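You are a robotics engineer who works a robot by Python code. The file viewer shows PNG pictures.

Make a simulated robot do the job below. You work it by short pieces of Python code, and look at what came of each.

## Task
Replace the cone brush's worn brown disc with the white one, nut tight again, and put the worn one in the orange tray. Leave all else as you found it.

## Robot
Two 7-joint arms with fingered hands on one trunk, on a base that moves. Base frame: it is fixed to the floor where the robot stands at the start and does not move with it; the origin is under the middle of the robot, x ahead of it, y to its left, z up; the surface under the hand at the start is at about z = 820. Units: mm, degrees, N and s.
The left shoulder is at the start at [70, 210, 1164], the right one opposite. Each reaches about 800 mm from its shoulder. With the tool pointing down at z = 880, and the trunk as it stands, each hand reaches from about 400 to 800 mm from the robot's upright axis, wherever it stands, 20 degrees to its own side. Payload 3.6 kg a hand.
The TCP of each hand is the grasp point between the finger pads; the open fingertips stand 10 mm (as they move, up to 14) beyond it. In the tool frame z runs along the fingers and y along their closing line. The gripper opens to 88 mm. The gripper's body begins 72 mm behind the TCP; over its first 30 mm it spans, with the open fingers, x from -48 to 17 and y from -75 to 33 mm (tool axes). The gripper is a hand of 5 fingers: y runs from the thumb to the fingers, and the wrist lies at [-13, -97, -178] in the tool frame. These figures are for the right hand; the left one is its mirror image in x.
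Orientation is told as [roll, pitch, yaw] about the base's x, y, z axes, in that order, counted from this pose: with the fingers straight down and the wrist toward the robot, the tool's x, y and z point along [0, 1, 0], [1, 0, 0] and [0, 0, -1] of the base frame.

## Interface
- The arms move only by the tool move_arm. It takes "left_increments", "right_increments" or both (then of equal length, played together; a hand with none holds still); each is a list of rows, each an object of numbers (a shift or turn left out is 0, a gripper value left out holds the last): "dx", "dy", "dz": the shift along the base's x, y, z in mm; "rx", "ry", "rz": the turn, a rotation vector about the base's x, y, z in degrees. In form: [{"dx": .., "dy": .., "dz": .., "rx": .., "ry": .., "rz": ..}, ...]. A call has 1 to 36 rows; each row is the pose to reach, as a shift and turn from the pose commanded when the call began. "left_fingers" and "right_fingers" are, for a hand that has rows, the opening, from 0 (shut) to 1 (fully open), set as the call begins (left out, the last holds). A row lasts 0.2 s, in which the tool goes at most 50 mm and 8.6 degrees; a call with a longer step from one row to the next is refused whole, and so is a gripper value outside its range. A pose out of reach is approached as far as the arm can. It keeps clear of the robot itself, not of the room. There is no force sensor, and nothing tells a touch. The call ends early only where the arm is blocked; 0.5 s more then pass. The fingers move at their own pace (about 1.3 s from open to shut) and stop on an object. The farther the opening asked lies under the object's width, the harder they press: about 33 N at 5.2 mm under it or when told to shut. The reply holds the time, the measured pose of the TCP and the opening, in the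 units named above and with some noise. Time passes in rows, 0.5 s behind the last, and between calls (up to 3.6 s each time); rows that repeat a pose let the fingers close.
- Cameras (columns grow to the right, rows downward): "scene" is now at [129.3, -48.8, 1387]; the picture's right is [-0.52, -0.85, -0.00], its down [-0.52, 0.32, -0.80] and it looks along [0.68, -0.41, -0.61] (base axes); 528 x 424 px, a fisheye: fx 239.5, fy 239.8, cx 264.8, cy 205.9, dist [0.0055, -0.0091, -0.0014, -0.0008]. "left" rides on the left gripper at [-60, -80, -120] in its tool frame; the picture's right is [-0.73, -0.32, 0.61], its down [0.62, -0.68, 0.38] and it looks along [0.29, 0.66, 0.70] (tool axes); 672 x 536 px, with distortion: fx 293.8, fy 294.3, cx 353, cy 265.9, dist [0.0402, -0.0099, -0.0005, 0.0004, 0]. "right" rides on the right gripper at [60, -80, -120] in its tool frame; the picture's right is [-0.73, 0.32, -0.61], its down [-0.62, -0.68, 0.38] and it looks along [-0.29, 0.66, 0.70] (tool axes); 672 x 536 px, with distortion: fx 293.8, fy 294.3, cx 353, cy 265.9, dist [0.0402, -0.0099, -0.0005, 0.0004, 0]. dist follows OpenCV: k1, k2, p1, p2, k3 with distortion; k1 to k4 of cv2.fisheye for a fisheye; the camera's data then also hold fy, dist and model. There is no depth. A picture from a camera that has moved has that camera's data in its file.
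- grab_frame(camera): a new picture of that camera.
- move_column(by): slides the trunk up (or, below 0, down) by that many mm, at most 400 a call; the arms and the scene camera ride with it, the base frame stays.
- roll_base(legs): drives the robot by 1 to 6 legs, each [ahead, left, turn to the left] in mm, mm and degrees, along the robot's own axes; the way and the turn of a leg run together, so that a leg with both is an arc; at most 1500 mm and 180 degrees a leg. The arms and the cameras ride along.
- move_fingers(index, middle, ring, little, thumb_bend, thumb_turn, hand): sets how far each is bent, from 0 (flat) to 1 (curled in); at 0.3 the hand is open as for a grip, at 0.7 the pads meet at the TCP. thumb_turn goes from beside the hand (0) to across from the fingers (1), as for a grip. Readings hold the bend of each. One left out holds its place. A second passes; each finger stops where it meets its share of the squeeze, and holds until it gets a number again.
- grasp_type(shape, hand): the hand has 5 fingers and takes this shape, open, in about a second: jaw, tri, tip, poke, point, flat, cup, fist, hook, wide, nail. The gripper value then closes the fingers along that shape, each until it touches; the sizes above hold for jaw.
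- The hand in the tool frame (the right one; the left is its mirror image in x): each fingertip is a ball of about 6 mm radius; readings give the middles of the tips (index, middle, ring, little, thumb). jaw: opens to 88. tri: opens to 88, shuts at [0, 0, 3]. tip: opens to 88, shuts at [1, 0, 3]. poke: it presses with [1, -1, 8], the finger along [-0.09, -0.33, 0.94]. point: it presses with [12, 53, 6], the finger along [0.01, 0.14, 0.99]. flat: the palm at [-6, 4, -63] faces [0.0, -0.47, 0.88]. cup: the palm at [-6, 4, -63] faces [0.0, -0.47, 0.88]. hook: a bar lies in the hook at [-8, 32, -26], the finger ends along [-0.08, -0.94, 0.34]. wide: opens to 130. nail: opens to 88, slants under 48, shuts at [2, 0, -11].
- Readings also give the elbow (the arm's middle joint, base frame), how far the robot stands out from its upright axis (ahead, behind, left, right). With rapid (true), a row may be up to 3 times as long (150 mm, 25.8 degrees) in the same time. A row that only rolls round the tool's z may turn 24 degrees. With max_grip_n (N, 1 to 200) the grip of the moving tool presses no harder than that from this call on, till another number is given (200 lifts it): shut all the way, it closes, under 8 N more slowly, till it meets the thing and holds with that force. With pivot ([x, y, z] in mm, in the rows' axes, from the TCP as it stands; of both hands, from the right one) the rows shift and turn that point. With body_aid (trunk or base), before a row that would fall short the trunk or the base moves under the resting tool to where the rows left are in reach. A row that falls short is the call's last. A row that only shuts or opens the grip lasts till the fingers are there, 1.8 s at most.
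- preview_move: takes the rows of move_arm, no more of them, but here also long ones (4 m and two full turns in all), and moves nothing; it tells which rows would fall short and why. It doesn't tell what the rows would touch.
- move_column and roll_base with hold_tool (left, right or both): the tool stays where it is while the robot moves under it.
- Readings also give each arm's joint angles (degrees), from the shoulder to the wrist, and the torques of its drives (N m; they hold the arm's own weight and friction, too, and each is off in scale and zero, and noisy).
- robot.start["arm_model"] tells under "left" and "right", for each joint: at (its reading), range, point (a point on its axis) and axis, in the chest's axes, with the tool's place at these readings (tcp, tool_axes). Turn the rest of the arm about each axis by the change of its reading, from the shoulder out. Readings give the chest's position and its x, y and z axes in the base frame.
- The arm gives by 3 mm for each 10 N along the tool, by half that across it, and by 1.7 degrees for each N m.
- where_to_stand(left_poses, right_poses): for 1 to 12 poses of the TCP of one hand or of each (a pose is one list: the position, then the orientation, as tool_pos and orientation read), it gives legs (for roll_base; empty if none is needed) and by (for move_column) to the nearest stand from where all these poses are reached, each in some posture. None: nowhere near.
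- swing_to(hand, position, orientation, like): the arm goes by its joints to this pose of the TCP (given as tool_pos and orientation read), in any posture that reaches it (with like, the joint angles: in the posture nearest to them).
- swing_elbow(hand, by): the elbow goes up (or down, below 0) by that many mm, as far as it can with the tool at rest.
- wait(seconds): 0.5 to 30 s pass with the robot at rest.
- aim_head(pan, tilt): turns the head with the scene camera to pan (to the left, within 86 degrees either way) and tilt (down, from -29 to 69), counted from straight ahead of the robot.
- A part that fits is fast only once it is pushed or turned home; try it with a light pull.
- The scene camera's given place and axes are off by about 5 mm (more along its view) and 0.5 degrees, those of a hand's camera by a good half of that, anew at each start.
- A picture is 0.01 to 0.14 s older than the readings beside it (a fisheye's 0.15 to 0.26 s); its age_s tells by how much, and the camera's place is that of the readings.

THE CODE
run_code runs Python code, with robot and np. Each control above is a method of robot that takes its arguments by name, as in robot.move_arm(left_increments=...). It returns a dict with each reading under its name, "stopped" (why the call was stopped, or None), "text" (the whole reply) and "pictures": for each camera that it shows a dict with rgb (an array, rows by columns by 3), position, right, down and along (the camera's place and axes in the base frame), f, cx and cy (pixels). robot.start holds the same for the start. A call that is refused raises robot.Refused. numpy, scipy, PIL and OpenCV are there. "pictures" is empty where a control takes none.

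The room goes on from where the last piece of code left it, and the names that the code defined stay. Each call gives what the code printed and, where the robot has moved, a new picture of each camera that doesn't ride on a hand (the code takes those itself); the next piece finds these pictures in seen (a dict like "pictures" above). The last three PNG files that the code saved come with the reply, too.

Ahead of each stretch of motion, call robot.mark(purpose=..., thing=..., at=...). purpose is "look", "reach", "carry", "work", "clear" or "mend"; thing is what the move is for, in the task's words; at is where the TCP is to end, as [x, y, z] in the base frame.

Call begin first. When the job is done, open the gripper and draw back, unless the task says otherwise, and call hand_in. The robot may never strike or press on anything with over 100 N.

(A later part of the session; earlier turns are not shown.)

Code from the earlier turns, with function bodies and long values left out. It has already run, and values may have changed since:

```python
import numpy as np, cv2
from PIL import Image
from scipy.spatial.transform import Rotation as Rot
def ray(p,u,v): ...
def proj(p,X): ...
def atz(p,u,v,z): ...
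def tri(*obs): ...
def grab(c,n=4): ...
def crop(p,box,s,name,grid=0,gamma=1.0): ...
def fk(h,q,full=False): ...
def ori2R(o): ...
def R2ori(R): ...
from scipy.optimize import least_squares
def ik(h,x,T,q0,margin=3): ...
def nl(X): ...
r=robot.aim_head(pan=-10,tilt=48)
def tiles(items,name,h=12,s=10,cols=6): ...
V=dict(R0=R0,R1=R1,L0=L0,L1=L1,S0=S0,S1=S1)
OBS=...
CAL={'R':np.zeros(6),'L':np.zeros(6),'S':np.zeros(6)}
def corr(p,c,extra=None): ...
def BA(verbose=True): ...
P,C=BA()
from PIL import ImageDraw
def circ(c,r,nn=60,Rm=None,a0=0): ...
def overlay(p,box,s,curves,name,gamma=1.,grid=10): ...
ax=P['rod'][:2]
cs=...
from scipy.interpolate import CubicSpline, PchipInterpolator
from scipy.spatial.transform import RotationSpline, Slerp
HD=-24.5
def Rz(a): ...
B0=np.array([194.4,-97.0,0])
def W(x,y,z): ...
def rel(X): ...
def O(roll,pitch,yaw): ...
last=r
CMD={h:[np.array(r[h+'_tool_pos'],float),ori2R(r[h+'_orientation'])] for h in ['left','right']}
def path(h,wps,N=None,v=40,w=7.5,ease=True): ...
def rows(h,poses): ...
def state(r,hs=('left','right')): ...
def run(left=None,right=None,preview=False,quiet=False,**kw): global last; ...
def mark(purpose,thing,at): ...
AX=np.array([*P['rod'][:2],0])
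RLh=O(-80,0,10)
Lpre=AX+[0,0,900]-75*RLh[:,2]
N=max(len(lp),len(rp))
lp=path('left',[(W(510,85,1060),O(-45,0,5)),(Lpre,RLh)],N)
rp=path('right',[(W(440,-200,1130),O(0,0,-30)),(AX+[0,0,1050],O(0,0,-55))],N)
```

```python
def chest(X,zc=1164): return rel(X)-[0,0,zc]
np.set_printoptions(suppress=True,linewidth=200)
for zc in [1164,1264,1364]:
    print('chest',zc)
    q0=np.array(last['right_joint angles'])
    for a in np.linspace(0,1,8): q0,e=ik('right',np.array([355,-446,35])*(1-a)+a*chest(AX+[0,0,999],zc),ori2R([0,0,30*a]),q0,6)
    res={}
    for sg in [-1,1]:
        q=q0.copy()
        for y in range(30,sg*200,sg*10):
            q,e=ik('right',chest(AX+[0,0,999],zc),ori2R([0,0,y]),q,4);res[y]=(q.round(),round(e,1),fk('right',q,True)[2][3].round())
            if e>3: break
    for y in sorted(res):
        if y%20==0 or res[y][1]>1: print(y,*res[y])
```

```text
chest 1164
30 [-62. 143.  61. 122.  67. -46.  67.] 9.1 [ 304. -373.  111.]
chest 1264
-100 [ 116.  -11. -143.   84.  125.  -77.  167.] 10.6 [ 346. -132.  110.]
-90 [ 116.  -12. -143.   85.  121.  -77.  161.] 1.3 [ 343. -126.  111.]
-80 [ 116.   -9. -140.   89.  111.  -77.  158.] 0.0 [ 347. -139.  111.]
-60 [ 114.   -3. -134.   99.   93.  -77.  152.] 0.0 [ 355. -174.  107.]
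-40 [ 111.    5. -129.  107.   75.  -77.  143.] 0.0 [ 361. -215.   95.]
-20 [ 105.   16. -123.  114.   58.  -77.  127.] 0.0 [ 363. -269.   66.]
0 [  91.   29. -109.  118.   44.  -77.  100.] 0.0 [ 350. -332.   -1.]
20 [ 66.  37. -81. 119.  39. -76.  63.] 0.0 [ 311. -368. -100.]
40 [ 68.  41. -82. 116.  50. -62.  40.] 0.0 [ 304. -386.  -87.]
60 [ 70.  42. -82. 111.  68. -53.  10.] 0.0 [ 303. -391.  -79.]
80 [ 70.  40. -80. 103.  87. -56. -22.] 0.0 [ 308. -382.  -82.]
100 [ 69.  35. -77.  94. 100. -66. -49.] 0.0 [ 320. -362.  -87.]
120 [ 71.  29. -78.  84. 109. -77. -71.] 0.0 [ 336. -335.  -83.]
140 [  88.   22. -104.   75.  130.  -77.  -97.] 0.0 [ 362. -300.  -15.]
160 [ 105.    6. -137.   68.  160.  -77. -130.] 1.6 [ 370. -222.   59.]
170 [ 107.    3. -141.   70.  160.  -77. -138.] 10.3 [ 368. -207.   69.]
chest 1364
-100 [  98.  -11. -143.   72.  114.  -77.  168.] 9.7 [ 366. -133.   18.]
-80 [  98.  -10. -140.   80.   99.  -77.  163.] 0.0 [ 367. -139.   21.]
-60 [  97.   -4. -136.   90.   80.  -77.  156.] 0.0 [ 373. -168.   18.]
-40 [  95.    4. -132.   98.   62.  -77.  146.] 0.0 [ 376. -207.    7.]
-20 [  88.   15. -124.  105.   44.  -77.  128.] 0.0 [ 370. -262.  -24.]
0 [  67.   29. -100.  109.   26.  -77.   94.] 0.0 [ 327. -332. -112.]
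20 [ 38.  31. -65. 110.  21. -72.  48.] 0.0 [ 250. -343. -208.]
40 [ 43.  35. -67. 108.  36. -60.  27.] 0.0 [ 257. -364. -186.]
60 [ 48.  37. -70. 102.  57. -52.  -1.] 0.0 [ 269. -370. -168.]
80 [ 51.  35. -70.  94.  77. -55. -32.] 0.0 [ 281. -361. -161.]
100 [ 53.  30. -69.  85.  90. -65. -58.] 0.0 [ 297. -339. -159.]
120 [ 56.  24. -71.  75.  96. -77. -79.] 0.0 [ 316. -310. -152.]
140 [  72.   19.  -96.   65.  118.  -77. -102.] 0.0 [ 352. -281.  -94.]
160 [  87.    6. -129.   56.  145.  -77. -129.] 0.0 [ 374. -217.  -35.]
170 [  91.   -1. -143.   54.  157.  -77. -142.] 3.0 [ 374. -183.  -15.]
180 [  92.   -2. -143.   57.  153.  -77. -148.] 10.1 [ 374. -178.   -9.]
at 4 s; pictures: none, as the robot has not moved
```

```python
for zc in [1164,1214]:
    print('chest',zc)
    q0,e=ik('right',chest(AX+[0,0,999],zc),ori2R([0,0,50]),np.array([75,42,-85,115,60,-55,25.]),6)
    res={}
    for sg in [-1,1]:
        q=q0.copy()
        for y in range(50,sg*200,sg*10):
            q,e=ik('right',chest(AX+[0,0,999],zc),ori2R([0,0,y]),q,4);res[y]=(q.round(),round(e,1),fk('right',q,True)[2][3].round())
            if e>3: break
    for y in sorted(res):
        if y%20==0 or res[y][1]>1: print(y,*res[y])
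tr=[atz(C['L0'],*uv,850) for uv in [(462,148),(560,100),(543,64),(457,109)]]
print([rel(x).round() for x in tr])
tr=[atz(C['S1'],*uv,850) for uv in [(159.5,188.5),(205,184),(205,162),(165,168)]]
print([rel(x).round() for x in tr])
for zc in [1064,1164,1214,1294]:
    for roll,pitch,yaw in [(-45,0,30),(-45,0,50),(0,-35,-10),(0,-25,-10),(-60,0,50)]:
        q,e=ik('left',np.array([780,140,835-zc]),ori2R([roll,pitch,yaw]),np.array([50,15,-20,30,0,0,0.]),3)
        print(zc,roll,pitch,yaw,q.round(),round(e,1))
    q,e=ik('left',chest(AX+[0,0,900],zc),ori2R([-80,0,10]),np.array([30,15,-50,80,0,0,0.]),3);print('hold',q.round(),round(e,1),fk('left',q,True)[2][3].round())
```

```text
chest 1164
-90 [ 134.  -12. -143.   90.  131.  -77.  153.] 10.2 [ 298. -128.  189.]
-80 [ 134.  -12. -142.   91.  126.  -77.  147.] 0.0 [ 298. -129.  189.]
-60 [ 131.   -2. -133.  101.  106.  -77.  143.] 0.0 [ 313. -177.  185.]
-40 [ 127.    8. -126.  110.   89.  -77.  134.] 0.0 [ 324. -225.  171.]
-20 [ 120.   18. -119.  116.   74.  -77.  119.] 0.0 [ 334. -280.  139.]
0 [ 108.   30. -107.  121.   62.  -77.   97.] 0.0 [ 337. -335.   81.]
20 [ 89.  38. -87. 122.  57. -77.  67.] 0.0 [ 329. -372.   -2.]
40 [ 83.  41. -80. 119.  65. -68.  40.] 0.0 [ 317. -389.  -23.]
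60 [ 82.  42. -78. 113.  80. -62.  12.] 0.0 [ 313. -393.  -26.]
80 [ 80.  40. -75. 105.  95. -65. -17.] 0.0 [ 318. -384.  -36.]
100 [ 79.  35. -72.  96. 106. -74. -42.] 0.0 [ 331. -364.  -43.]
120 [ 90.  31. -87.  87. 123. -77. -68.] 0.0 [ 345. -342.    1.]
140 [ 110.   20. -120.   78.  152.  -77. -101.] 0.0 [ 352. -289.   87.]
150 [ 115.   15. -130.   77.  160.  -77. -114.] 8.9 [ 349. -264.  114.]
chest 1214
-90 [ 125.  -12. -143.   88.  126.  -77.  157.] 4.3 [ 323. -126.  152.]
-80 [ 125.  -10. -140.   91.  118.  -77.  154.] 0.0 [ 326. -136.  152.]
-60 [ 122.   -2. -133.  101.   99.  -77.  148.] 0.0 [ 336. -176.  148.]
-40 [ 119.    7. -127.  109.   82.  -77.  139.] 0.0 [ 345. -220.  135.]
-20 [ 113.   17. -121.  116.   66.  -77.  123.] 0.0 [ 350. -274.  104.]
0 [ 100.   29. -108.  120.   53.  -77.   99.] 0.0 [ 346. -334.   42.]
20 [ 78.  37. -84. 121.  48. -77.  66.] 0.0 [ 324. -371.  -50.]
40 [ 77.  41. -83. 119.  58. -64.  41.] 0.0 [ 312. -389.  -50.]
60 [ 78.  42. -82. 113.  75. -56.  12.] 0.0 [ 309. -394.  -47.]
80 [ 76.  40. -79. 105.  92. -59. -20.] 0.0 [ 314. -386.  -54.]
100 [ 75.  36. -76.  96. 104. -69. -46.] 0.0 [ 326. -365.  -61.]
120 [ 80.  31. -82.  86. 116. -77. -69.] 0.0 [ 343. -340.  -43.]
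140 [  98.   22. -110.   77.  139.  -77.  -97.] 0.0 [ 361. -299.   32.]
160 [ 111.    9. -135.   74.  160.  -77. -126.] 9.8 [ 360. -237.   94.]
[array([750., 238., 850.]), array([745.,  75., 850.]), array([850.,  74., 850.]), array([865., 230., 850.])]
[array([753., 237., 850.]), array([738.,  75., 850.]), array([860.,  75., 850.]), array([864., 231., 850.])]
1064 -45 0 30 [ 56.  -1.   1.  47.  14. -49.  42.] 0.0
1064 -45 0 50 [ 53. -10.   7.  53. -20. -50.  68.] 0.0
1064 0 -35 -10 [ 50.   8. -22.  56.  15. -31.   8.] 0.0
1064 0 -25 -10 [ 56.   6. -22.  51.  18. -41.   5.] 0.0
1064 -60 0 50 [ 46. -12.  13.  59. -13. -36.  65.] 0.0
hold [  4.   1. -20. 124.  30. -50.  63.] 0.0 [ 119.  207. -304.]
1164 -45 0 30 [ 61.  -1.   2.  17.  24. -26.  28.] 0.0
1164 -45 0 50 [ 52.  -8.   5.  33. -25. -32.  79.] 0.0
1164 0 -35 -10 [ 51.   5. -27.  35.  19. -10.   5.] 0.0
1164 0 -25 -10 [ 56.   2. -20.  30.  22. -22.  -5.] 0.0
1164 -60 0 50 [ 50. -15.  34.  37. -12. -15.  46.] 0.0
hold [ -0.   9. -25. 111.  39. -29.  54.] 0.0 [  93.  246. -305.]
1214 -45 0 30 [ 59.   0.  -9.  11.  38. -16.  24.] 17.4
1214 -45 0 50 [ 59.  -6.  -0.  11. -39. -18. 101.] 8.5
1214 0 -35 -10 [ 57.   1. -40.  11.  12.   6.  23.] 8.6
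1214 0 -25 -10 [ 60.  -1. -23.  11.  44.  -8. -26.] 11.2
1214 -60 0 50 [ 57.  -8.  47.  11. -22.   2.  45.] 7.8
hold [  1.  14. -31. 103.  47. -18.  49.] 0.0 [  99.  269. -301.]
1294 -45 0 30 [ 53.   1. -24.  11.  48.  -8.  28.] 54.0
1294 -45 0 50 [ 52.  -6.  14.  11. -66. -12. 114.] 47.0
1294 0 -35 -10 [ 52.   0. -39.  11.  32.  10.   2.] 49.6
1294 0 -25 -10 [ 54.   0. -42.  11.  16.   0.  21.] 48.8
1294 -60 0 50 [49. -5.  7. 11. 47.  6. 16.] 50.1
hold [ 12.  22. -51.  86.  50.   6.  58.] 0.0 [ 145.  305. -283.]
at 4 s; pictures: none, as the robot has not moved
```

```python
mark('reach','cone brush (steady it by the blue disc)',AX+[0,0,902])
r=robot.grasp_type(shape='tip',hand='left');last=r;state(r,['left'])
Lpre=AX+[0,0,902]-80*RLh[:,2]
lp=path('left',[(W(510,90,1060),O(-45,0,5)),(Lpre,RLh)])
r=run(lp)
print(r['left_elbow'],r['chest position'])
L2=grab('left',6);V['L2']=L2
Image.fromarray(L2['rgb']).resize((1344,1072),Image.BICUBIC).save('a.png')
```

```text
left pos [712.3, -336.9, 1187.6] ori [0.0, 0.1, -24.4] err [0.  0.1 0.1] [0. 0. 0.] open 86.1 
   q [121.4, 15.5, -96.9, 81.3, 85.9, -80.9, 66.4] tq [9.21, 1.18, 2.85, -1.96, -0.36, 0.49, 0.21] 
   tips [[0.0, 47.3, 1.7], [8.3, -2.5, -37.6], [21.1, -5.6, -44.3], [31.0, -8.2, -46.1], [0.0, -49.7, 0.9]] [0.31, 0.91, 0.93, 0.91, 0.33, 0.97]
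left pos [627.0, -252.8, 918.0] ori [-79.8, -0.2, -14.3] err [-2.1  2.3  2.1] [ 0.1 -0.2  0.2] open 86.1 
   q [19.9, 50.4, -55.2, 120.5, -24.9, -16.0, 154.0] tq [5.39, 7.08, 2.39, 4.45, -0.01, 0.44, 0.13] 
   tips [[0.0, 47.3, 1.7], [7.7, -3.2, -40.1], [21.4, -5.3, -45.3], [30.9, -6.9, -51.4], [0.0, -49.7, 0.9]] [0.31, 0.93, 0.95, 0.96, 0.3, 0.97]
[514.0, 229.2, 968.1] [193.6, -99.7, 1164.5]
at 9 s; pictures: scene, a.png
```

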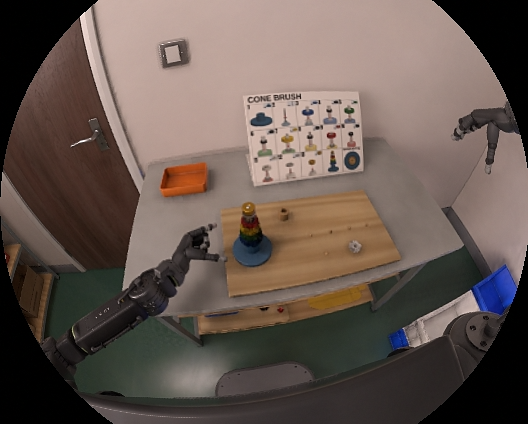

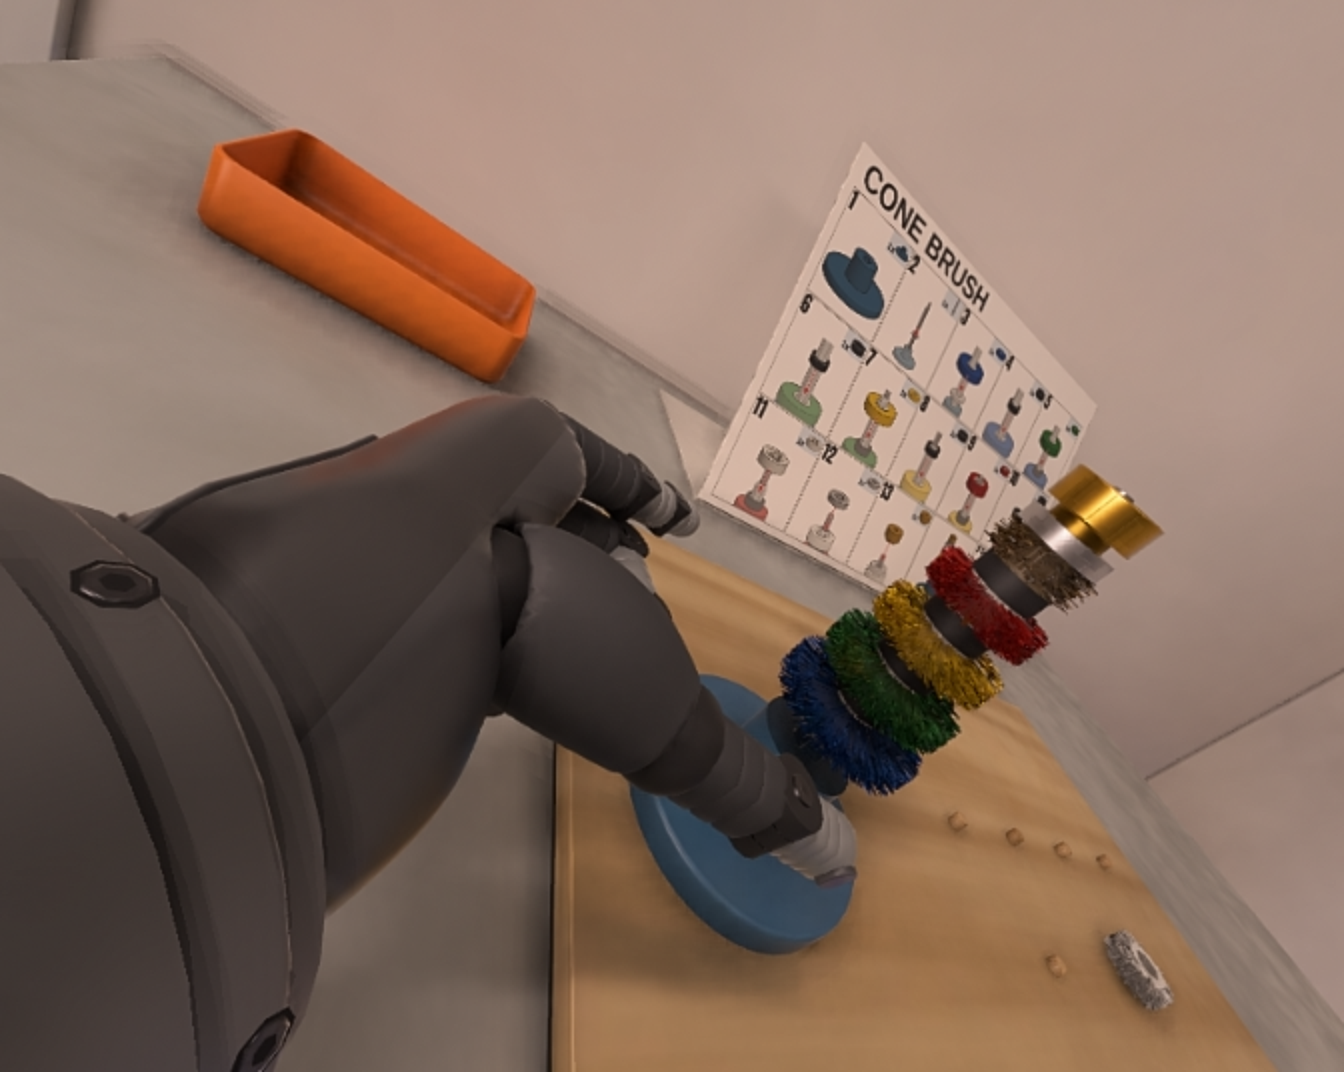

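```python
def ortho(p,c,e1,e2,r1,r2,s,name=None,gamma=1.,step=5,curves=()):
    # picture laid on the plane through c; e1 to the right, e2 up; ranges in mm; s px per mm
    a=np.arange(r1[0],r1[1],1/s)+.5/s;b=np.arange(r2[1],r2[0],-1/s)-.5/s
    A,B=np.meshgrid(a,b);X=np.array(c)+A[...,None]*np.array(e1)+B[...,None]*np.array(e2)
    Xc=(X.reshape(-1,3)-p['position'])@np.array([p['right'],p['down'],p['along']]).T
    x=Xc[:,0]/Xc[:,2];y=Xc[:,1]/Xc[:,2];r2_=x*x+y*y;k=p['dist']
    if p['model']=='fisheye':
        r_=np.sqrt(r2_);t=np.arctan(r_);td=t*(1+k[0]*t**2+k[1]*t**4+k[2]*t**6+k[3]*t**8);xd=x*td/r_;yd=y*td/r_
    else:
        g=1+k[0]*r2_+k[1]*r2_**2;xd=x*g+2*k[2]*x*y+k[3]*(r2_+2*x*x);yd=y*g+k[2]*(r2_+2*y*y)+2*k[3]*x*y
    u=(xd*p['f']+p['cx']).reshape(A.shape).astype(np.float32);v=(yd*p['fy']+p['cy']).reshape(A.shape).astype(np.float32)
    im=cv2.remap(p['rgb'],u,v,cv2.INTER_CUBIC)
    if gamma!=1: im=(255*(im/255.)**gamma).astype(np.uint8)
    im=Image.fromarray(im);d=ImageDraw.Draw(im)
    if step:
        for t in np.arange(np.ceil(r1[0]/step)*step,r1[1],step):
            x=(t-r1[0])*s;d.line([(x,0),(x,8)],fill=(0,255,255));d.text((x+2,8),'%g'%t,fill=(0,255,255))
        for t in np.arange(np.ceil(r2[0]/step)*step,r2[1],step):
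            y=(r2[1]-t)*s;d.line([(0,y),(8,y)],fill=(0,255,255));d.text((10,y-5),'%g'%t,fill=(0,255,255))
    nrm=np.cross(e1,e2);cols=[(0,255,0),(255,0,255),(0,255,255),(255,255,0),(255,80,80),(255,255,255)]
    for i,cv in enumerate(curves):
        cv=np.atleast_2d(cv);D=cv-p['position'];t=((np.array(c)-p['position'])@nrm)/(D@nrm);Q=p['position']+D*t[:,None]-c
        xy=np.stack([(Q@e1-r1[0])*s,(r2[1]-Q@e2)*s],1)
        if len(xy)==1: x,y=xy[0];d.line([(x-6,y),(x+6,y)],fill=cols[i%6]);d.line([(x,y-6),(x,y+6)],fill=cols[i%6])
        else: d.line([tuple(x) for x in xy],fill=cols[i%6])
    if name: im.save(name)
    return im
def side(p,c,r1,r2,s,name=None,**kw):
    c=np.array([c[0],c[1],0.]);d=c-p['position'];d[2]=0;d/=np.linalg.norm(d);e1=np.array([d[1],-d[0],0])
    return ortho(p,c,e1,np.array([0,0,1.]),r1,r2,s,name,**kw)
def cam(p,h): return corr(p,CAL[h])
q=cam(L2,'L')
it=[(k,L2,*proj(q,P[k])[0]) for k in ['peg1','peg2','peg3','peg5','white','cTL','cBL','rod']]
tiles(it,'a.png',cols=4,h=14,s=12)
side(q,AX,(-45,45),(880,1015),10,'b.png',gamma=.8,curves=[np.array([AX+[0,0,880],AX+[0,0,1015]])])
print(q['position'])
```

```text
[ 579.26507185 -129.70557133  997.13054449]
at 9 s; pictures: a.png, b.png
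```

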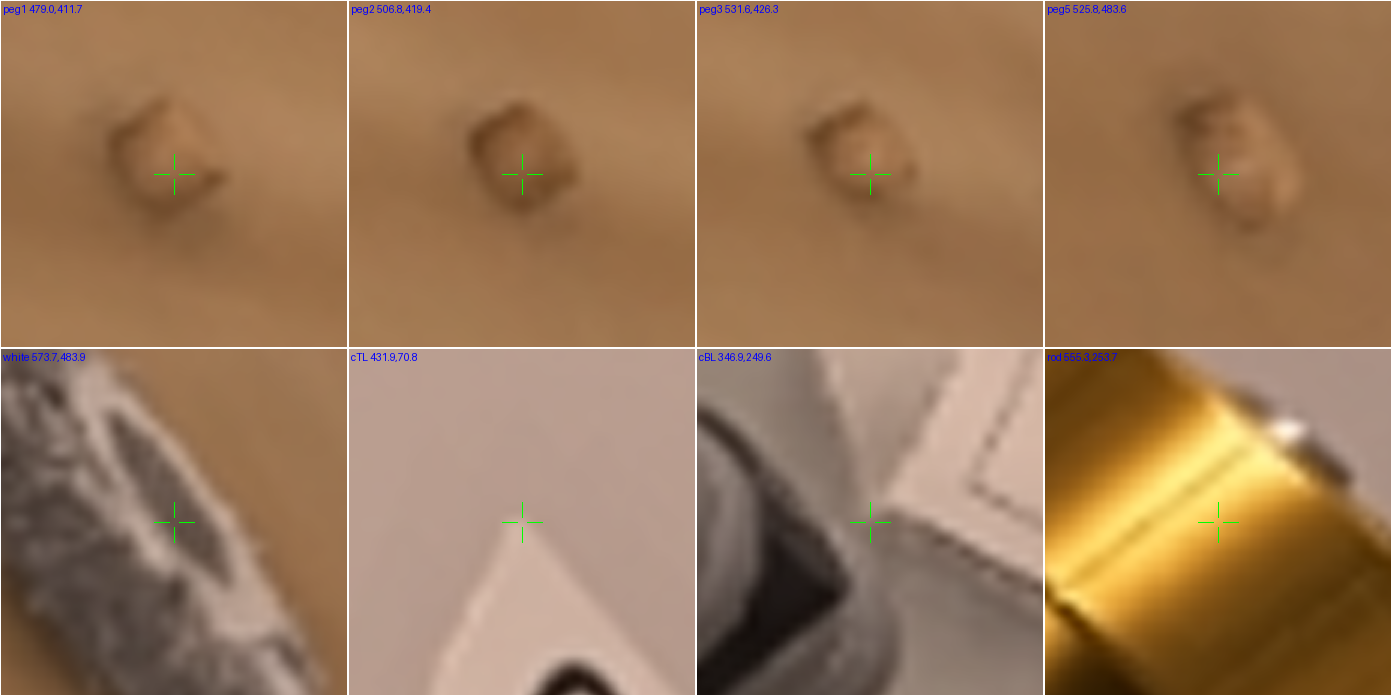

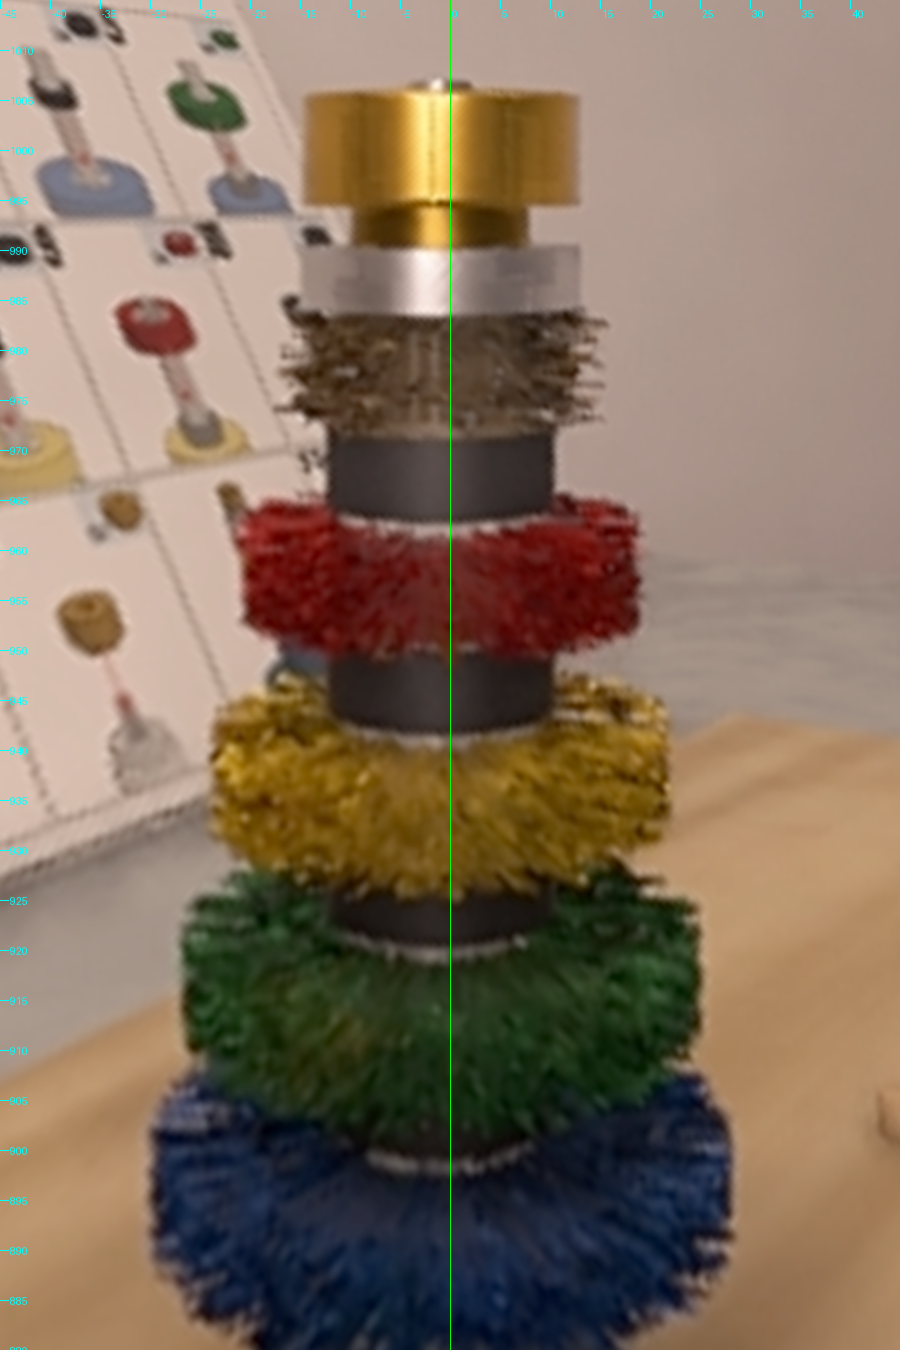

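```python
def sidept(p,c,a,z):
    c=np.array([c[0],c[1],0.]);d=c-p['position'];d[2]=0;d/=np.linalg.norm(d);e1=np.array([d[1],-d[0],0]);return c+a*e1+[0,0,z]
OBS['rod']['L2']=tuple(proj(q,sidept(q,AX,-0.9,1005.7))[0])
for k,uv in dict(peg1=(480.5,409),peg2=(508.8,416.6),peg3=(533.3,423.4),peg5=(529.6,481.3),white=(573.4,482),cTL=(431.7,70.1),cBL=(347.6,248.5)).items(): OBS[k]['L2']=uv
P,C=BA()
AX=np.array([*P['rod'][:2],0])
qt,e=ik('right',chest(AX+[0,0,1045]),ori2R([0,0,-45]),np.array([129,3,-130,105,97,-77,138.]),3);print(qt.round(),e)
qa=np.array(last['right_joint angles'])
for a in np.linspace(0,1,11):
    x,T,Pj,A=fk('right',qa*(1-a)+qt*a,True);print((x+[0,0,1164]).round(),R2ori(T).round(),(Pj[3]+[0,0,1164]).round())
```

```text
cost 20.851048888243483 {'R': array([-0.  , -0.24, -3.17, -0.23, -0.26, -0.25]), 'L': array([-0.7 ,  2.13, -0.02,  0.07, -0.13,  0.04]), 'S': array([  0.58, -12.34,   4.15,  -0.2 ,  -0.17,   0.72])} [ 0.15 -1.9   0.08] sd [1.67 1.44 1.77 0.15 0.14 0.15 1.63 1.6  1.33 0.11 0.2  0.15]
holder [ 651.  -464.6  862.4] [2.5 1.2 1.7] {'R0': 0.0, 'R1': 0.4, 'L1': 0.1, 'S0': 0.2, 'S1': 0.4}
rod [ 608.6 -330.4 1004.9] [2.1 1.1 0.9] {'R0': 0.1, 'L1': 0.0, 'S0': 0.3, 'S1': 0.1, 'L2': 0.1}
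peg1 [ 552.9 -484.6  839.5] [2.2 1.4 1.6] {'R0': 0.7, 'R1': 0.2, 'S1': 0.2, 'L2': 0.1}
peg2 [ 527.9 -538.9  839.2] [2.2 1.5 1.7] {'R0': 0.8, 'R1': 0.3, 'S1': 0.2, 'L2': 0.2}
peg3 [ 502.4 -592.9  839.1] [2.2 1.7 1.8] {'R0': 0.3, 'R1': 0.4, 'S1': 0.3, 'L2': 0.5}
peg5 [ 483.8 -479.8  838.1] [2.  1.4 1.6] {'R0': 0.1, 'R1': 0.2, 'S0': 0.4, 'S1': 0.2, 'L2': 0.1}
white [ 447.8 -557.7  845.2] [2.  1.6 1.7] {'R0': 0.4, 'R1': 0.2, 'S0': 0.5, 'S1': 0.6, 'L2': 0.3}
bFL [ 531.9 -212.   833.5] [2.4 1.5 2.7] {'R0': 0.2, 'S0': 0.1, 'S1': 0.5}
bFR [ 329. -645.  835.] [2.  2.  2.7] {'R0': 0.2, 'R1': 0.1, 'S0': 0.2, 'S1': 0.2}
bBR [ 581.4 -761.9  835.9] [3.1 2.9 3.3] {'R1': 0.1, 'S0': 0.2, 'S1': 0.1}
bBL [ 785.6 -328.7  833.5] [3.1 1.1 1.9] {'R0': 0.2, 'R1': 0.1, 'L0': 0.2, 'L1': 0.1, 'S0': 0.1, 'S1': 0.3}
cTL [ 956.1 -532.3 1086.2] [4.2 1.6 1. ] {'R0': 0.1, 'L1': 0.1, 'S0': 0.1, 'S1': 0.5, 'L2': 0.1}
cBL [ 819.4 -471.7  824.7] [3.4 1.3 1.8] {'R0': 0.2, 'R1': 0.3, 'L1': 0.1, 'S1': 0.3, 'L2': 0.2}
cBR [ 654.1 -859.6  822.7] [4.  4.  4.2] {'R1': 0.1, 'S0': 0.3, 'S1': 0.2}
tFL [636.1  69.3 823.5] [3.  2.7 3.2] {'R0': 0.1, 'L0': 0.2, 'S0': 0.2, 'S1': 0.3}
[ 134.    6. -126.  107.   99.  -78.  131.] 0.0003512479483200509
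[ 350. -442. 1201.] [ 0. -0. -0.] [  -7. -495. 1251.]
[ 383. -407. 1164.] [15.  3. -3.] [  34. -511. 1210.]
[ 416. -353. 1138.] [26.  8. -3.] [  84. -516. 1181.]
[ 442. -287. 1123.] [33. 15. -1.] [ 141. -508. 1168.]
[ 457. -217. 1113.] [35. 22. -0.] [ 196. -489. 1170.]
[ 460. -149. 1105.] [33. 28. -1.] [ 246. -459. 1187.]
[ 455.  -91. 1093.] [27. 32. -6.] [ 286. -421. 1216.]
[ 448.  -49. 1077.] [ 17.  32. -16.] [ 312. -375. 1253.]
[ 446.  -26. 1058.] [  7.  26. -26.] [ 322. -325. 1294.]
[ 454.  -24. 1045.] [  1.  15. -36.] [ 318. -271. 1333.]
[ 474.  -41. 1045.] [  0.  -0. -45.] [ 300. -217. 1367.]
at 9 s; pictures: none, as the robot has not moved
```

```python
def swing(h,pos,R,like=None):
    global last
    a=dict(hand=h,position=[round(float(v),2) for v in pos],orientation=[round(float(v),2) for v in R2ori(R)])
    if like is not None: a['like']=[round(float(v),1) for v in like]
    r=robot.swing_to(**a);last=r;CMD[h]=[np.array(pos,float),R];state(r,[h]);return r
mark('reach','nut',AX+[0,0,1003])
r=robot.grasp_type(shape='tri',hand='right')
r=swing('right',AX+[0,0,1050],O(0,0,-45),qt)
state(r,['left']);print(r['right_elbow'],r['chest position'],r['t'])
R2=grab('right',6);V['R2']=R2;L3=grab('left',6)
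Image.fromarray(R2['rgb']).resize((1344,1072),Image.BICUBIC).save('a.png')
Image.fromarray(L3['rgb']).resize((1344,1072),Image.BICUBIC).save('b.png')
```

```text
right pos [608.7, -329.8, 1049.3] ori [0.0, 0.0, -69.5] err [ 0.1  0.6 -0.7] [0. 0. 0.] open 86.4 
   q [136.6, 4.7, -127.3, 106.7, 101.5, -76.6, 130.3] tq [11.93, 2.61, 3.18, -2.88, -0.25, -0.42, 0.01] 
   tips [[6.8, 49.3, 1.9], [-7.4, 51.1, 2.8], [-21.3, -5.8, -46.6], [-30.0, -6.9, -51.1], [0.0, -50.0, 0.8]] [0.31, 0.3, 0.95, 0.96, 0.3, 0.97]
left pos [627.2, -250.9, 916.6] ori [-80.0, -0.1, -14.4] err [-1.9  4.2  0.7] [-0.  -0.1  0.1] open 86.1 
   q [18.7, 50.0, -53.8, 120.9, -22.5, -15.8, 151.0] tq [5.03, 6.06, 2.66, 4.16, -0.03, 0.58, 0.14] 
   tips [[0.0, 47.3, 1.7], [7.7, -3.2, -40.1], [21.4, -5.3, -45.3], [30.9, -6.9, -51.4], [0.0, -49.7, 0.9]] [0.31, 0.93, 0.95, 0.96, 0.3, 0.97]
[371.5, -416.5, 1377.3] [194.4, -97.9, 1163.7] 13.3
at 13 s; pictures: scene, a.png, b.png
```

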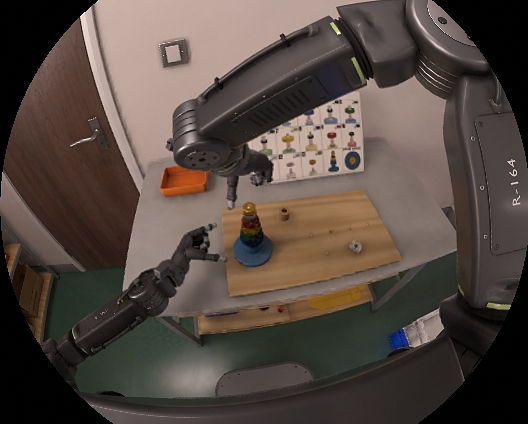

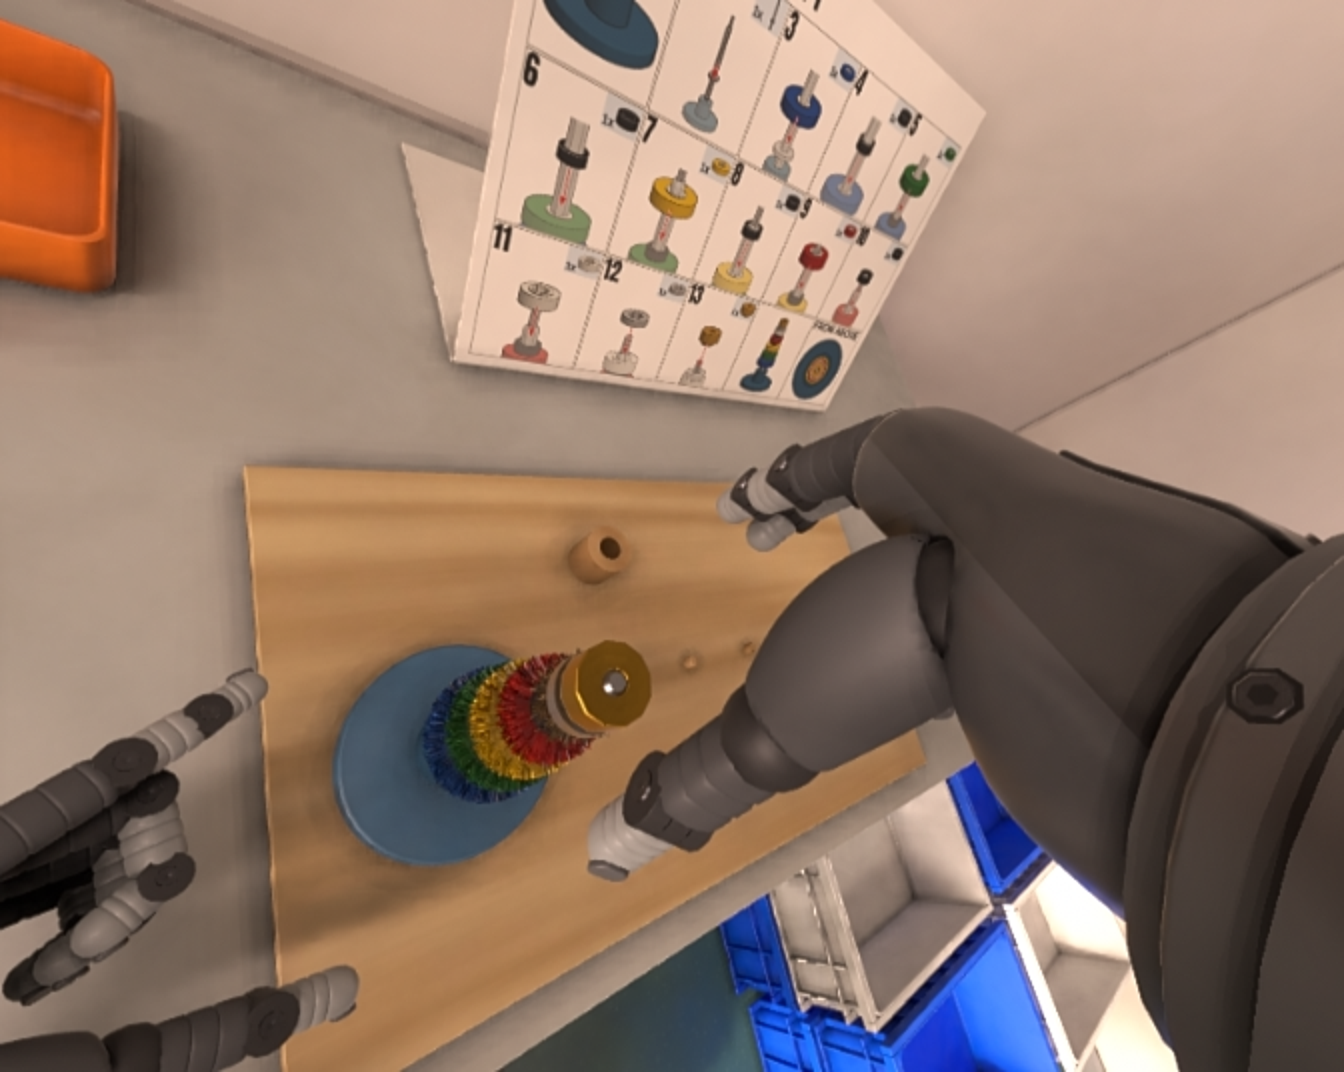

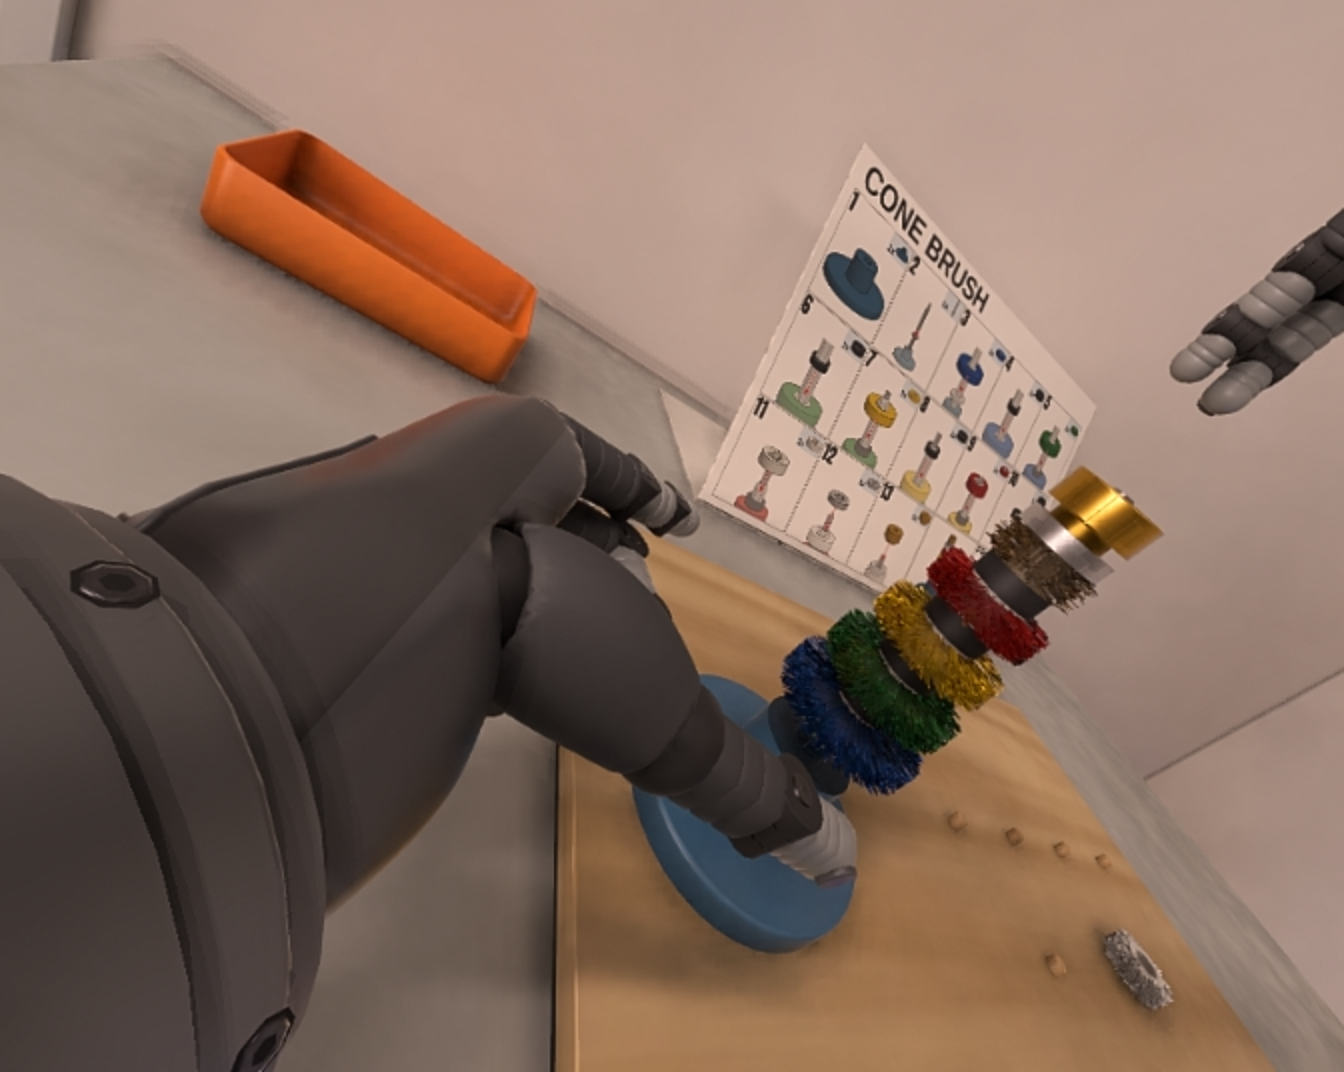

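```python
q=cam(R2,'R')
it=[(k,R2,*proj(q,P[k])[0]) for k in ['peg1','holder','bBL','bFR','cBL','cBR','rod']]
def tipsW(r,h): return np.array(r[h+'_tool_pos'])+np.array(r[h+'_fingertips'])@ori2R(r[h+'_orientation']).T
tR=tipsW(last,'right');tL=tipsW(last,'left')
it+=[('Rtip%d'%i,R2,*proj(q,tR[i])[0]) for i in (0,1,4)]+[('Ltip%d inR'%i,R2,*proj(q,tL[i])[0]) for i in (0,4)]
ql=cam(L3,'L')
it+=[('Ltip%d'%i,L3,*proj(ql,tL[i])[0]) for i in (0,4)]+[('Rtip%d inL'%i,L3,*proj(ql,tR[i])[0]) for i in (0,1)]
tiles(it,'a.png',cols=4,h=18,s=10)
print(L2['position'],L3['position'])
```

```text
[ 579.1 -129.2  998.3] [ 578.5 -127.9  996.8]
at 13 s; pictures: a.png
```

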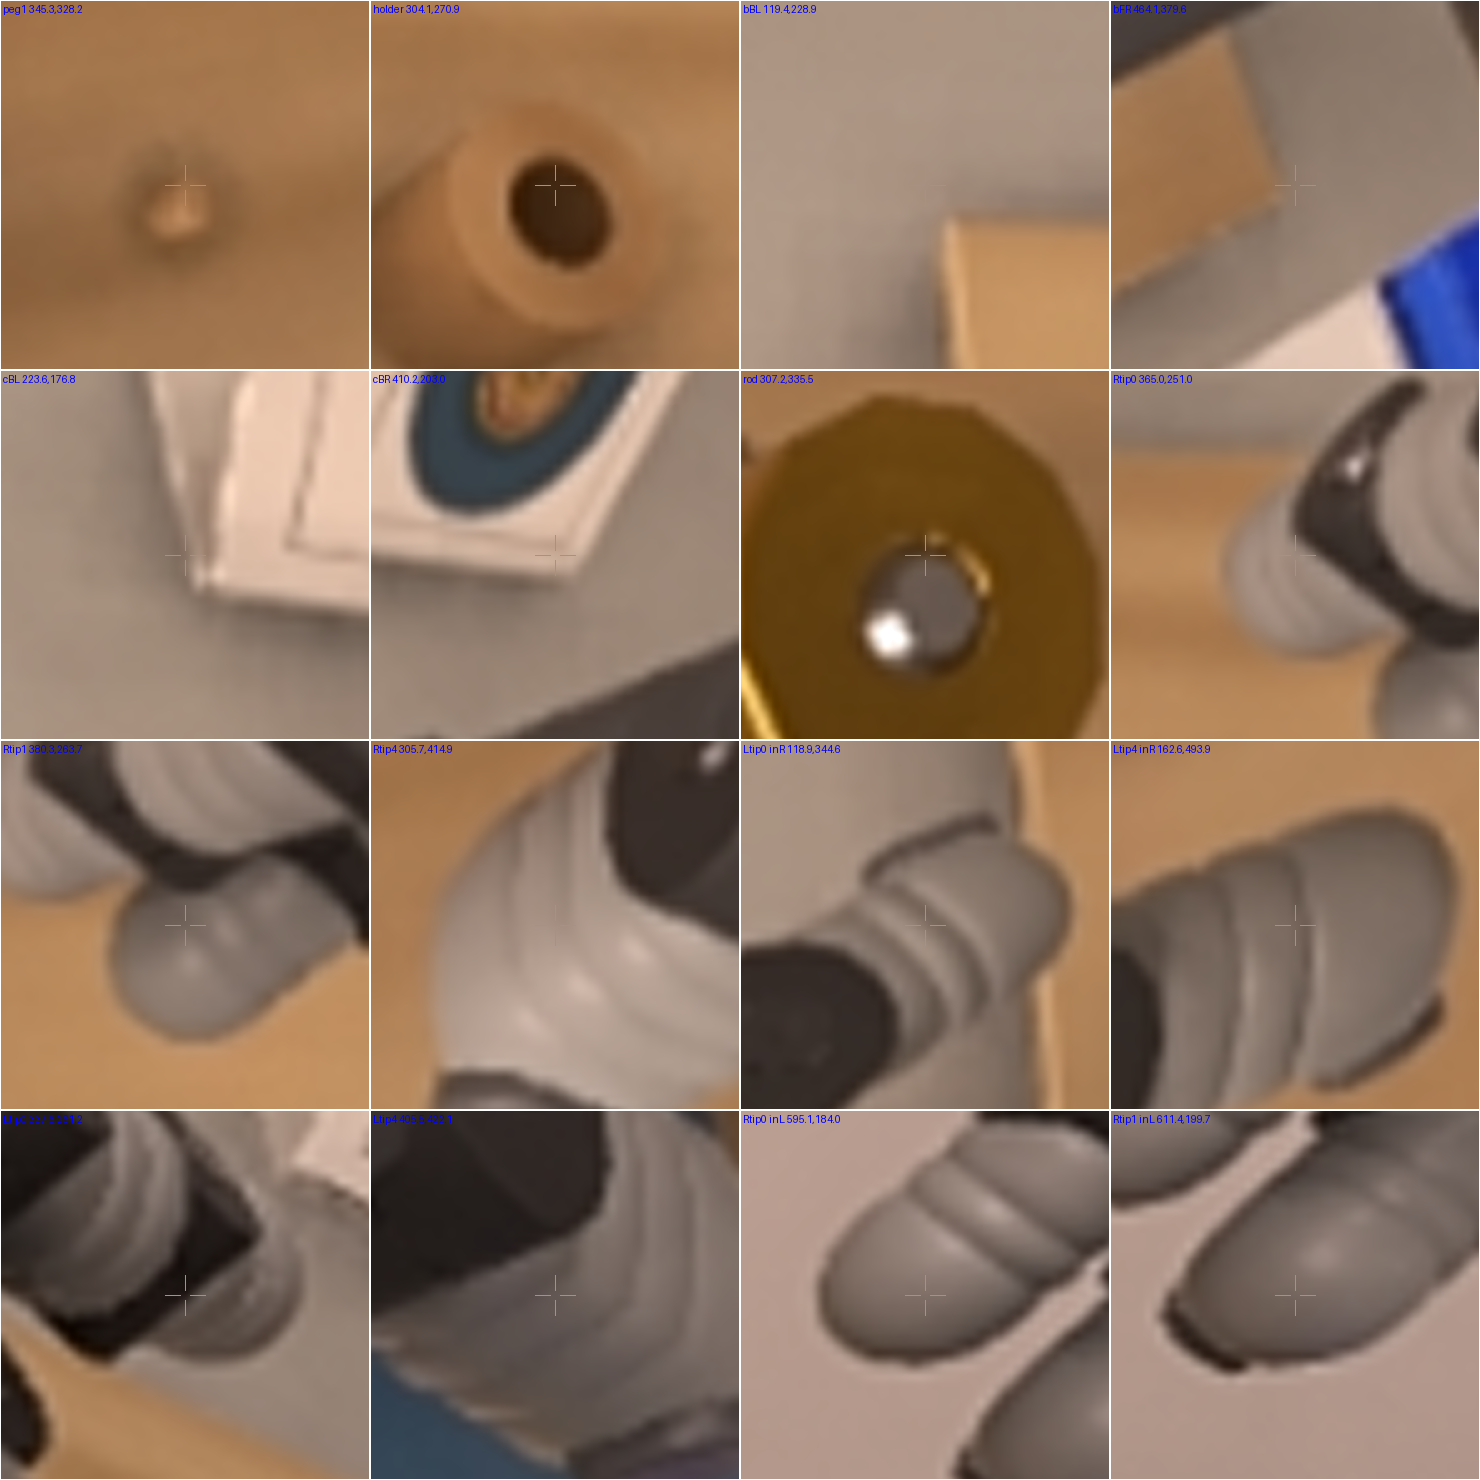

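```python
for k,uv in dict(peg1=(345.3,330.3),holder=(304.7,273.5),bBL=(121.4,232.2),bFR=(463.1,380.8),cBL=(225.9,180.6),cBR=(412.1,205.0),rod=(307.2,340.9)).items(): OBS[k]['R2']=uv
OWN=[('R2',tR[0],(365.9,252.8)),('R2',tR[1],(381.0,266.8))]
def BA(verbose=True,sp=1.0,sr=.2):
    names=list(OBS);views=[v for v in V if any(v in o for o in OBS.values())]
    X0=[tri(*[(V[c],*uv) for c,uv in OBS[k].items()])[0] for k in names]
    nv=len(views)
    def unpack(x):
        cal={'R':x[:6],'L':x[6:12],'S':x[12:18]};od=x[18:21];ex=x[21:21+6*nv].reshape(-1,6);X=x[21+6*nv:].reshape(-1,3)
        return cal,od,ex,X
    def cams(cal,od,ex):
        C={}
        for i,v in enumerate(views):
            q=corr(V[v],cal[v[0]],ex[i])
            if v[1:]=='0':
                Rz_=Rz(od[2]);q['position']=Rz_@q['position']+[od[0],od[1],0]
                for k in ['right','down','along']: q[k]=Rz_@q[k]
            C[v]=q
        return C
    def f(x):
        cal,od,ex,X=unpack(x);C=cams(cal,od,ex);r=[]
        for v in views:
            idx=[i for i,k in enumerate(names) if v in OBS[k]]
            r.append((proj(C[v],X[idx])-np.array([OBS[names[i]][v] for i in idx])).ravel()/0.35)
        for v,Xt,uv in OWN: r.append((proj(corr(V[v],cal[v[0]]),Xt)[0]-uv)/1.0)
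        r+= [cal['R']/([2]*3+[.3]*3),cal['L']/([2]*3+[.3]*3),cal['S']/([5]*3+[.5]*3),od/[5,5,.5],(ex/([sp]*3+[sr]*3)).ravel()]
        return np.concatenate(r)
    s=least_squares(f,np.r_[np.zeros(21+6*nv),np.ravel(X0)],loss='soft_l1',f_scale=2)
    cal,od,ex,X=unpack(s.x);C=cams(cal,od,ex)
    cov=np.linalg.inv(s.jac.T@s.jac);sd=np.sqrt(np.diag(cov))
    if verbose:
        print('cost',s.cost,{k:v.round(2) for k,v in cal.items()},od.round(2),'sd',sd[:12].round(2))
        for i,v in enumerate(views): print(v,ex[i].round(2))
        for i,k in enumerate(names):
            print(k,X[i].round(1),sd[21+6*nv+3*i:24+6*nv+3*i].round(1),{v:round(float(np.linalg.norm(proj(C[v],X[i])[0]-uv)),1) for v,uv in OBS[k].items()})
    CAL.update(cal)
    return dict(zip(names,X)),C
P,C=BA()
AX=np.array([*P['rod'][:2],0])
q=cam(R2,'R');print('nut by right cam',atz(q,307.2,340.9,P['rod'][2]),tri((q,307.2,340.9),(cam(L2,'L'),*OBS['rod']['L2'])))
print('Rtips in L',proj(cam(L3,'L'),tR[:2]),'Ltips in R',proj(q,tL[[0,4]]))
ortho(C['R2'],P['rod'],np.array([1.,0,0]),np.array([0,1.,0]),(-22,22),(-22,22),20,'a.png',curves=[circ(P['rod'],14,12),circ(P['rod'],4)],gamma=.8)
```

```text
cost 32.73675961407486 {'R': array([-0.37, -1.92, -3.31, -0.29, -0.29, -0.38]), 'L': array([-0.11,  3.03,  0.59,  0.03,  0.04,  0.04]), 'S': array([ -0.69, -10.27,   5.19,  -0.14,  -0.03,   0.6 ])} [ 0.35 -1.82  0.04] sd [0.67 0.7  1.53 0.16 0.16 0.17 1.29 1.25 1.21 0.15 0.18 0.17]
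R0 [-0.31  0.09 -0.43 -0.02  0.09 -0.05]
R1 [-0.03 -0.25  0.02  0.02  0.1   0.04]
L0 [ 0.35 -0.12 -0.48 -0.02 -0.04  0.12]
L1 [-0.29  0.23  0.17  0.03  0.03 -0.05]
S0 [-0.02 -0.04 -0.19  0.04  0.01  0.04]
S1 [ 0.35 -0.15  0.24  0.01 -0.02 -0.1 ]
L2 [-0.27  0.14 -0.48 -0.02 -0.08 -0.02]
R2 [ 0.22  0.1   1.36 -0.01  0.04  0.04]
holder [ 649.  -463.9  863. ] [1.3 1.2 1.5] {'R0': 0.1, 'R1': 0.3, 'L1': 0.2, 'S0': 0.2, 'S1': 0.4, 'R2': 0.2}
rod [ 607.2 -329.8 1004.5] [1.  1.1 1. ] {'R0': 0.2, 'L1': 0.1, 'S0': 0.4, 'S1': 0.1, 'L2': 0.0, 'R2': 0.1}
peg1 [ 551.5 -484.   840. ] [1.2 1.3 1.5] {'R0': 0.7, 'R1': 0.2, 'S1': 0.2, 'L2': 0.2, 'R2': 0.2}
peg2 [ 526.5 -538.2  839.8] [1.3 1.3 1.7] {'R0': 0.8, 'R1': 0.4, 'S1': 0.2, 'L2': 0.2}
peg3 [ 501.1 -592.1  839.9] [1.3 1.4 1.8] {'R0': 0.4, 'R1': 0.3, 'S1': 0.3, 'L2': 0.4}
peg5 [ 482.8 -479.3  838.6] [1.2 1.3 1.5] {'R0': 0.1, 'R1': 0.2, 'S0': 0.4, 'S1': 0.2, 'L2': 0.1}
white [ 446.8 -557.1  845.9] [1.2 1.4 1.7] {'R0': 0.4, 'R1': 0.1, 'S0': 0.5, 'S1': 0.6, 'L2': 0.5}
bFL [ 530.5 -212.1  833.8] [1.6 1.5 2.4] {'R0': 0.2, 'S0': 0.1, 'S1': 0.4}
bFR [ 328.5 -645.   834.3] [1.4 1.6 2.2] {'R0': 0.1, 'R1': 0.2, 'S0': 0.3, 'S1': 0.1, 'R2': 0.2}
bBR [ 579.5 -760.1  837.6] [2.2 2.3 3. ] {'R1': 0.1, 'S0': 0.3, 'S1': 0.1}
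bBL [ 783.1 -328.5  833.7] [1.7 1.3 2. ] {'R0': 0.2, 'R1': 0.2, 'L0': 0.1, 'L1': 0.1, 'S0': 0.2, 'S1': 0.1, 'R2': 0.1}
cTL [ 951.7 -530.7 1086.1] [2.5 1.6 1.5] {'R0': 0.2, 'L1': 0.1, 'S0': 0.2, 'S1': 0.5, 'L2': 0.2}
cBL [ 815.5 -470.8  826.1] [1.8 1.4 1.9] {'R0': 0.2, 'R1': 0.3, 'L1': 0.2, 'S1': 0.2, 'L2': 0.3, 'R2': 0.6}
cBR [ 649.8 -855.3  827.4] [2.  2.4 2.5] {'R1': 0.1, 'S0': 0.4, 'S1': 0.1, 'R2': 0.1}
tFL [634.   67.7 823.7] [2.3 2.4 3.3] {'R0': 0.0, 'L0': 0.2, 'S0': 0.1, 'S1': 0.4}
nut by right cam [ 607.2403234  -329.03061552 1004.4613941 ] (array([ 607.33436854, -328.83949968, 1004.7741955 ]), [0.0, 0.0])
Rtips in L [[593.56143742 182.39930139]
 [609.75018562 198.1135938 ]] Ltips in R [[119.69195877 346.16388922]
 [163.14066992 495.50375134]]
at 13 s; pictures: a.png
```

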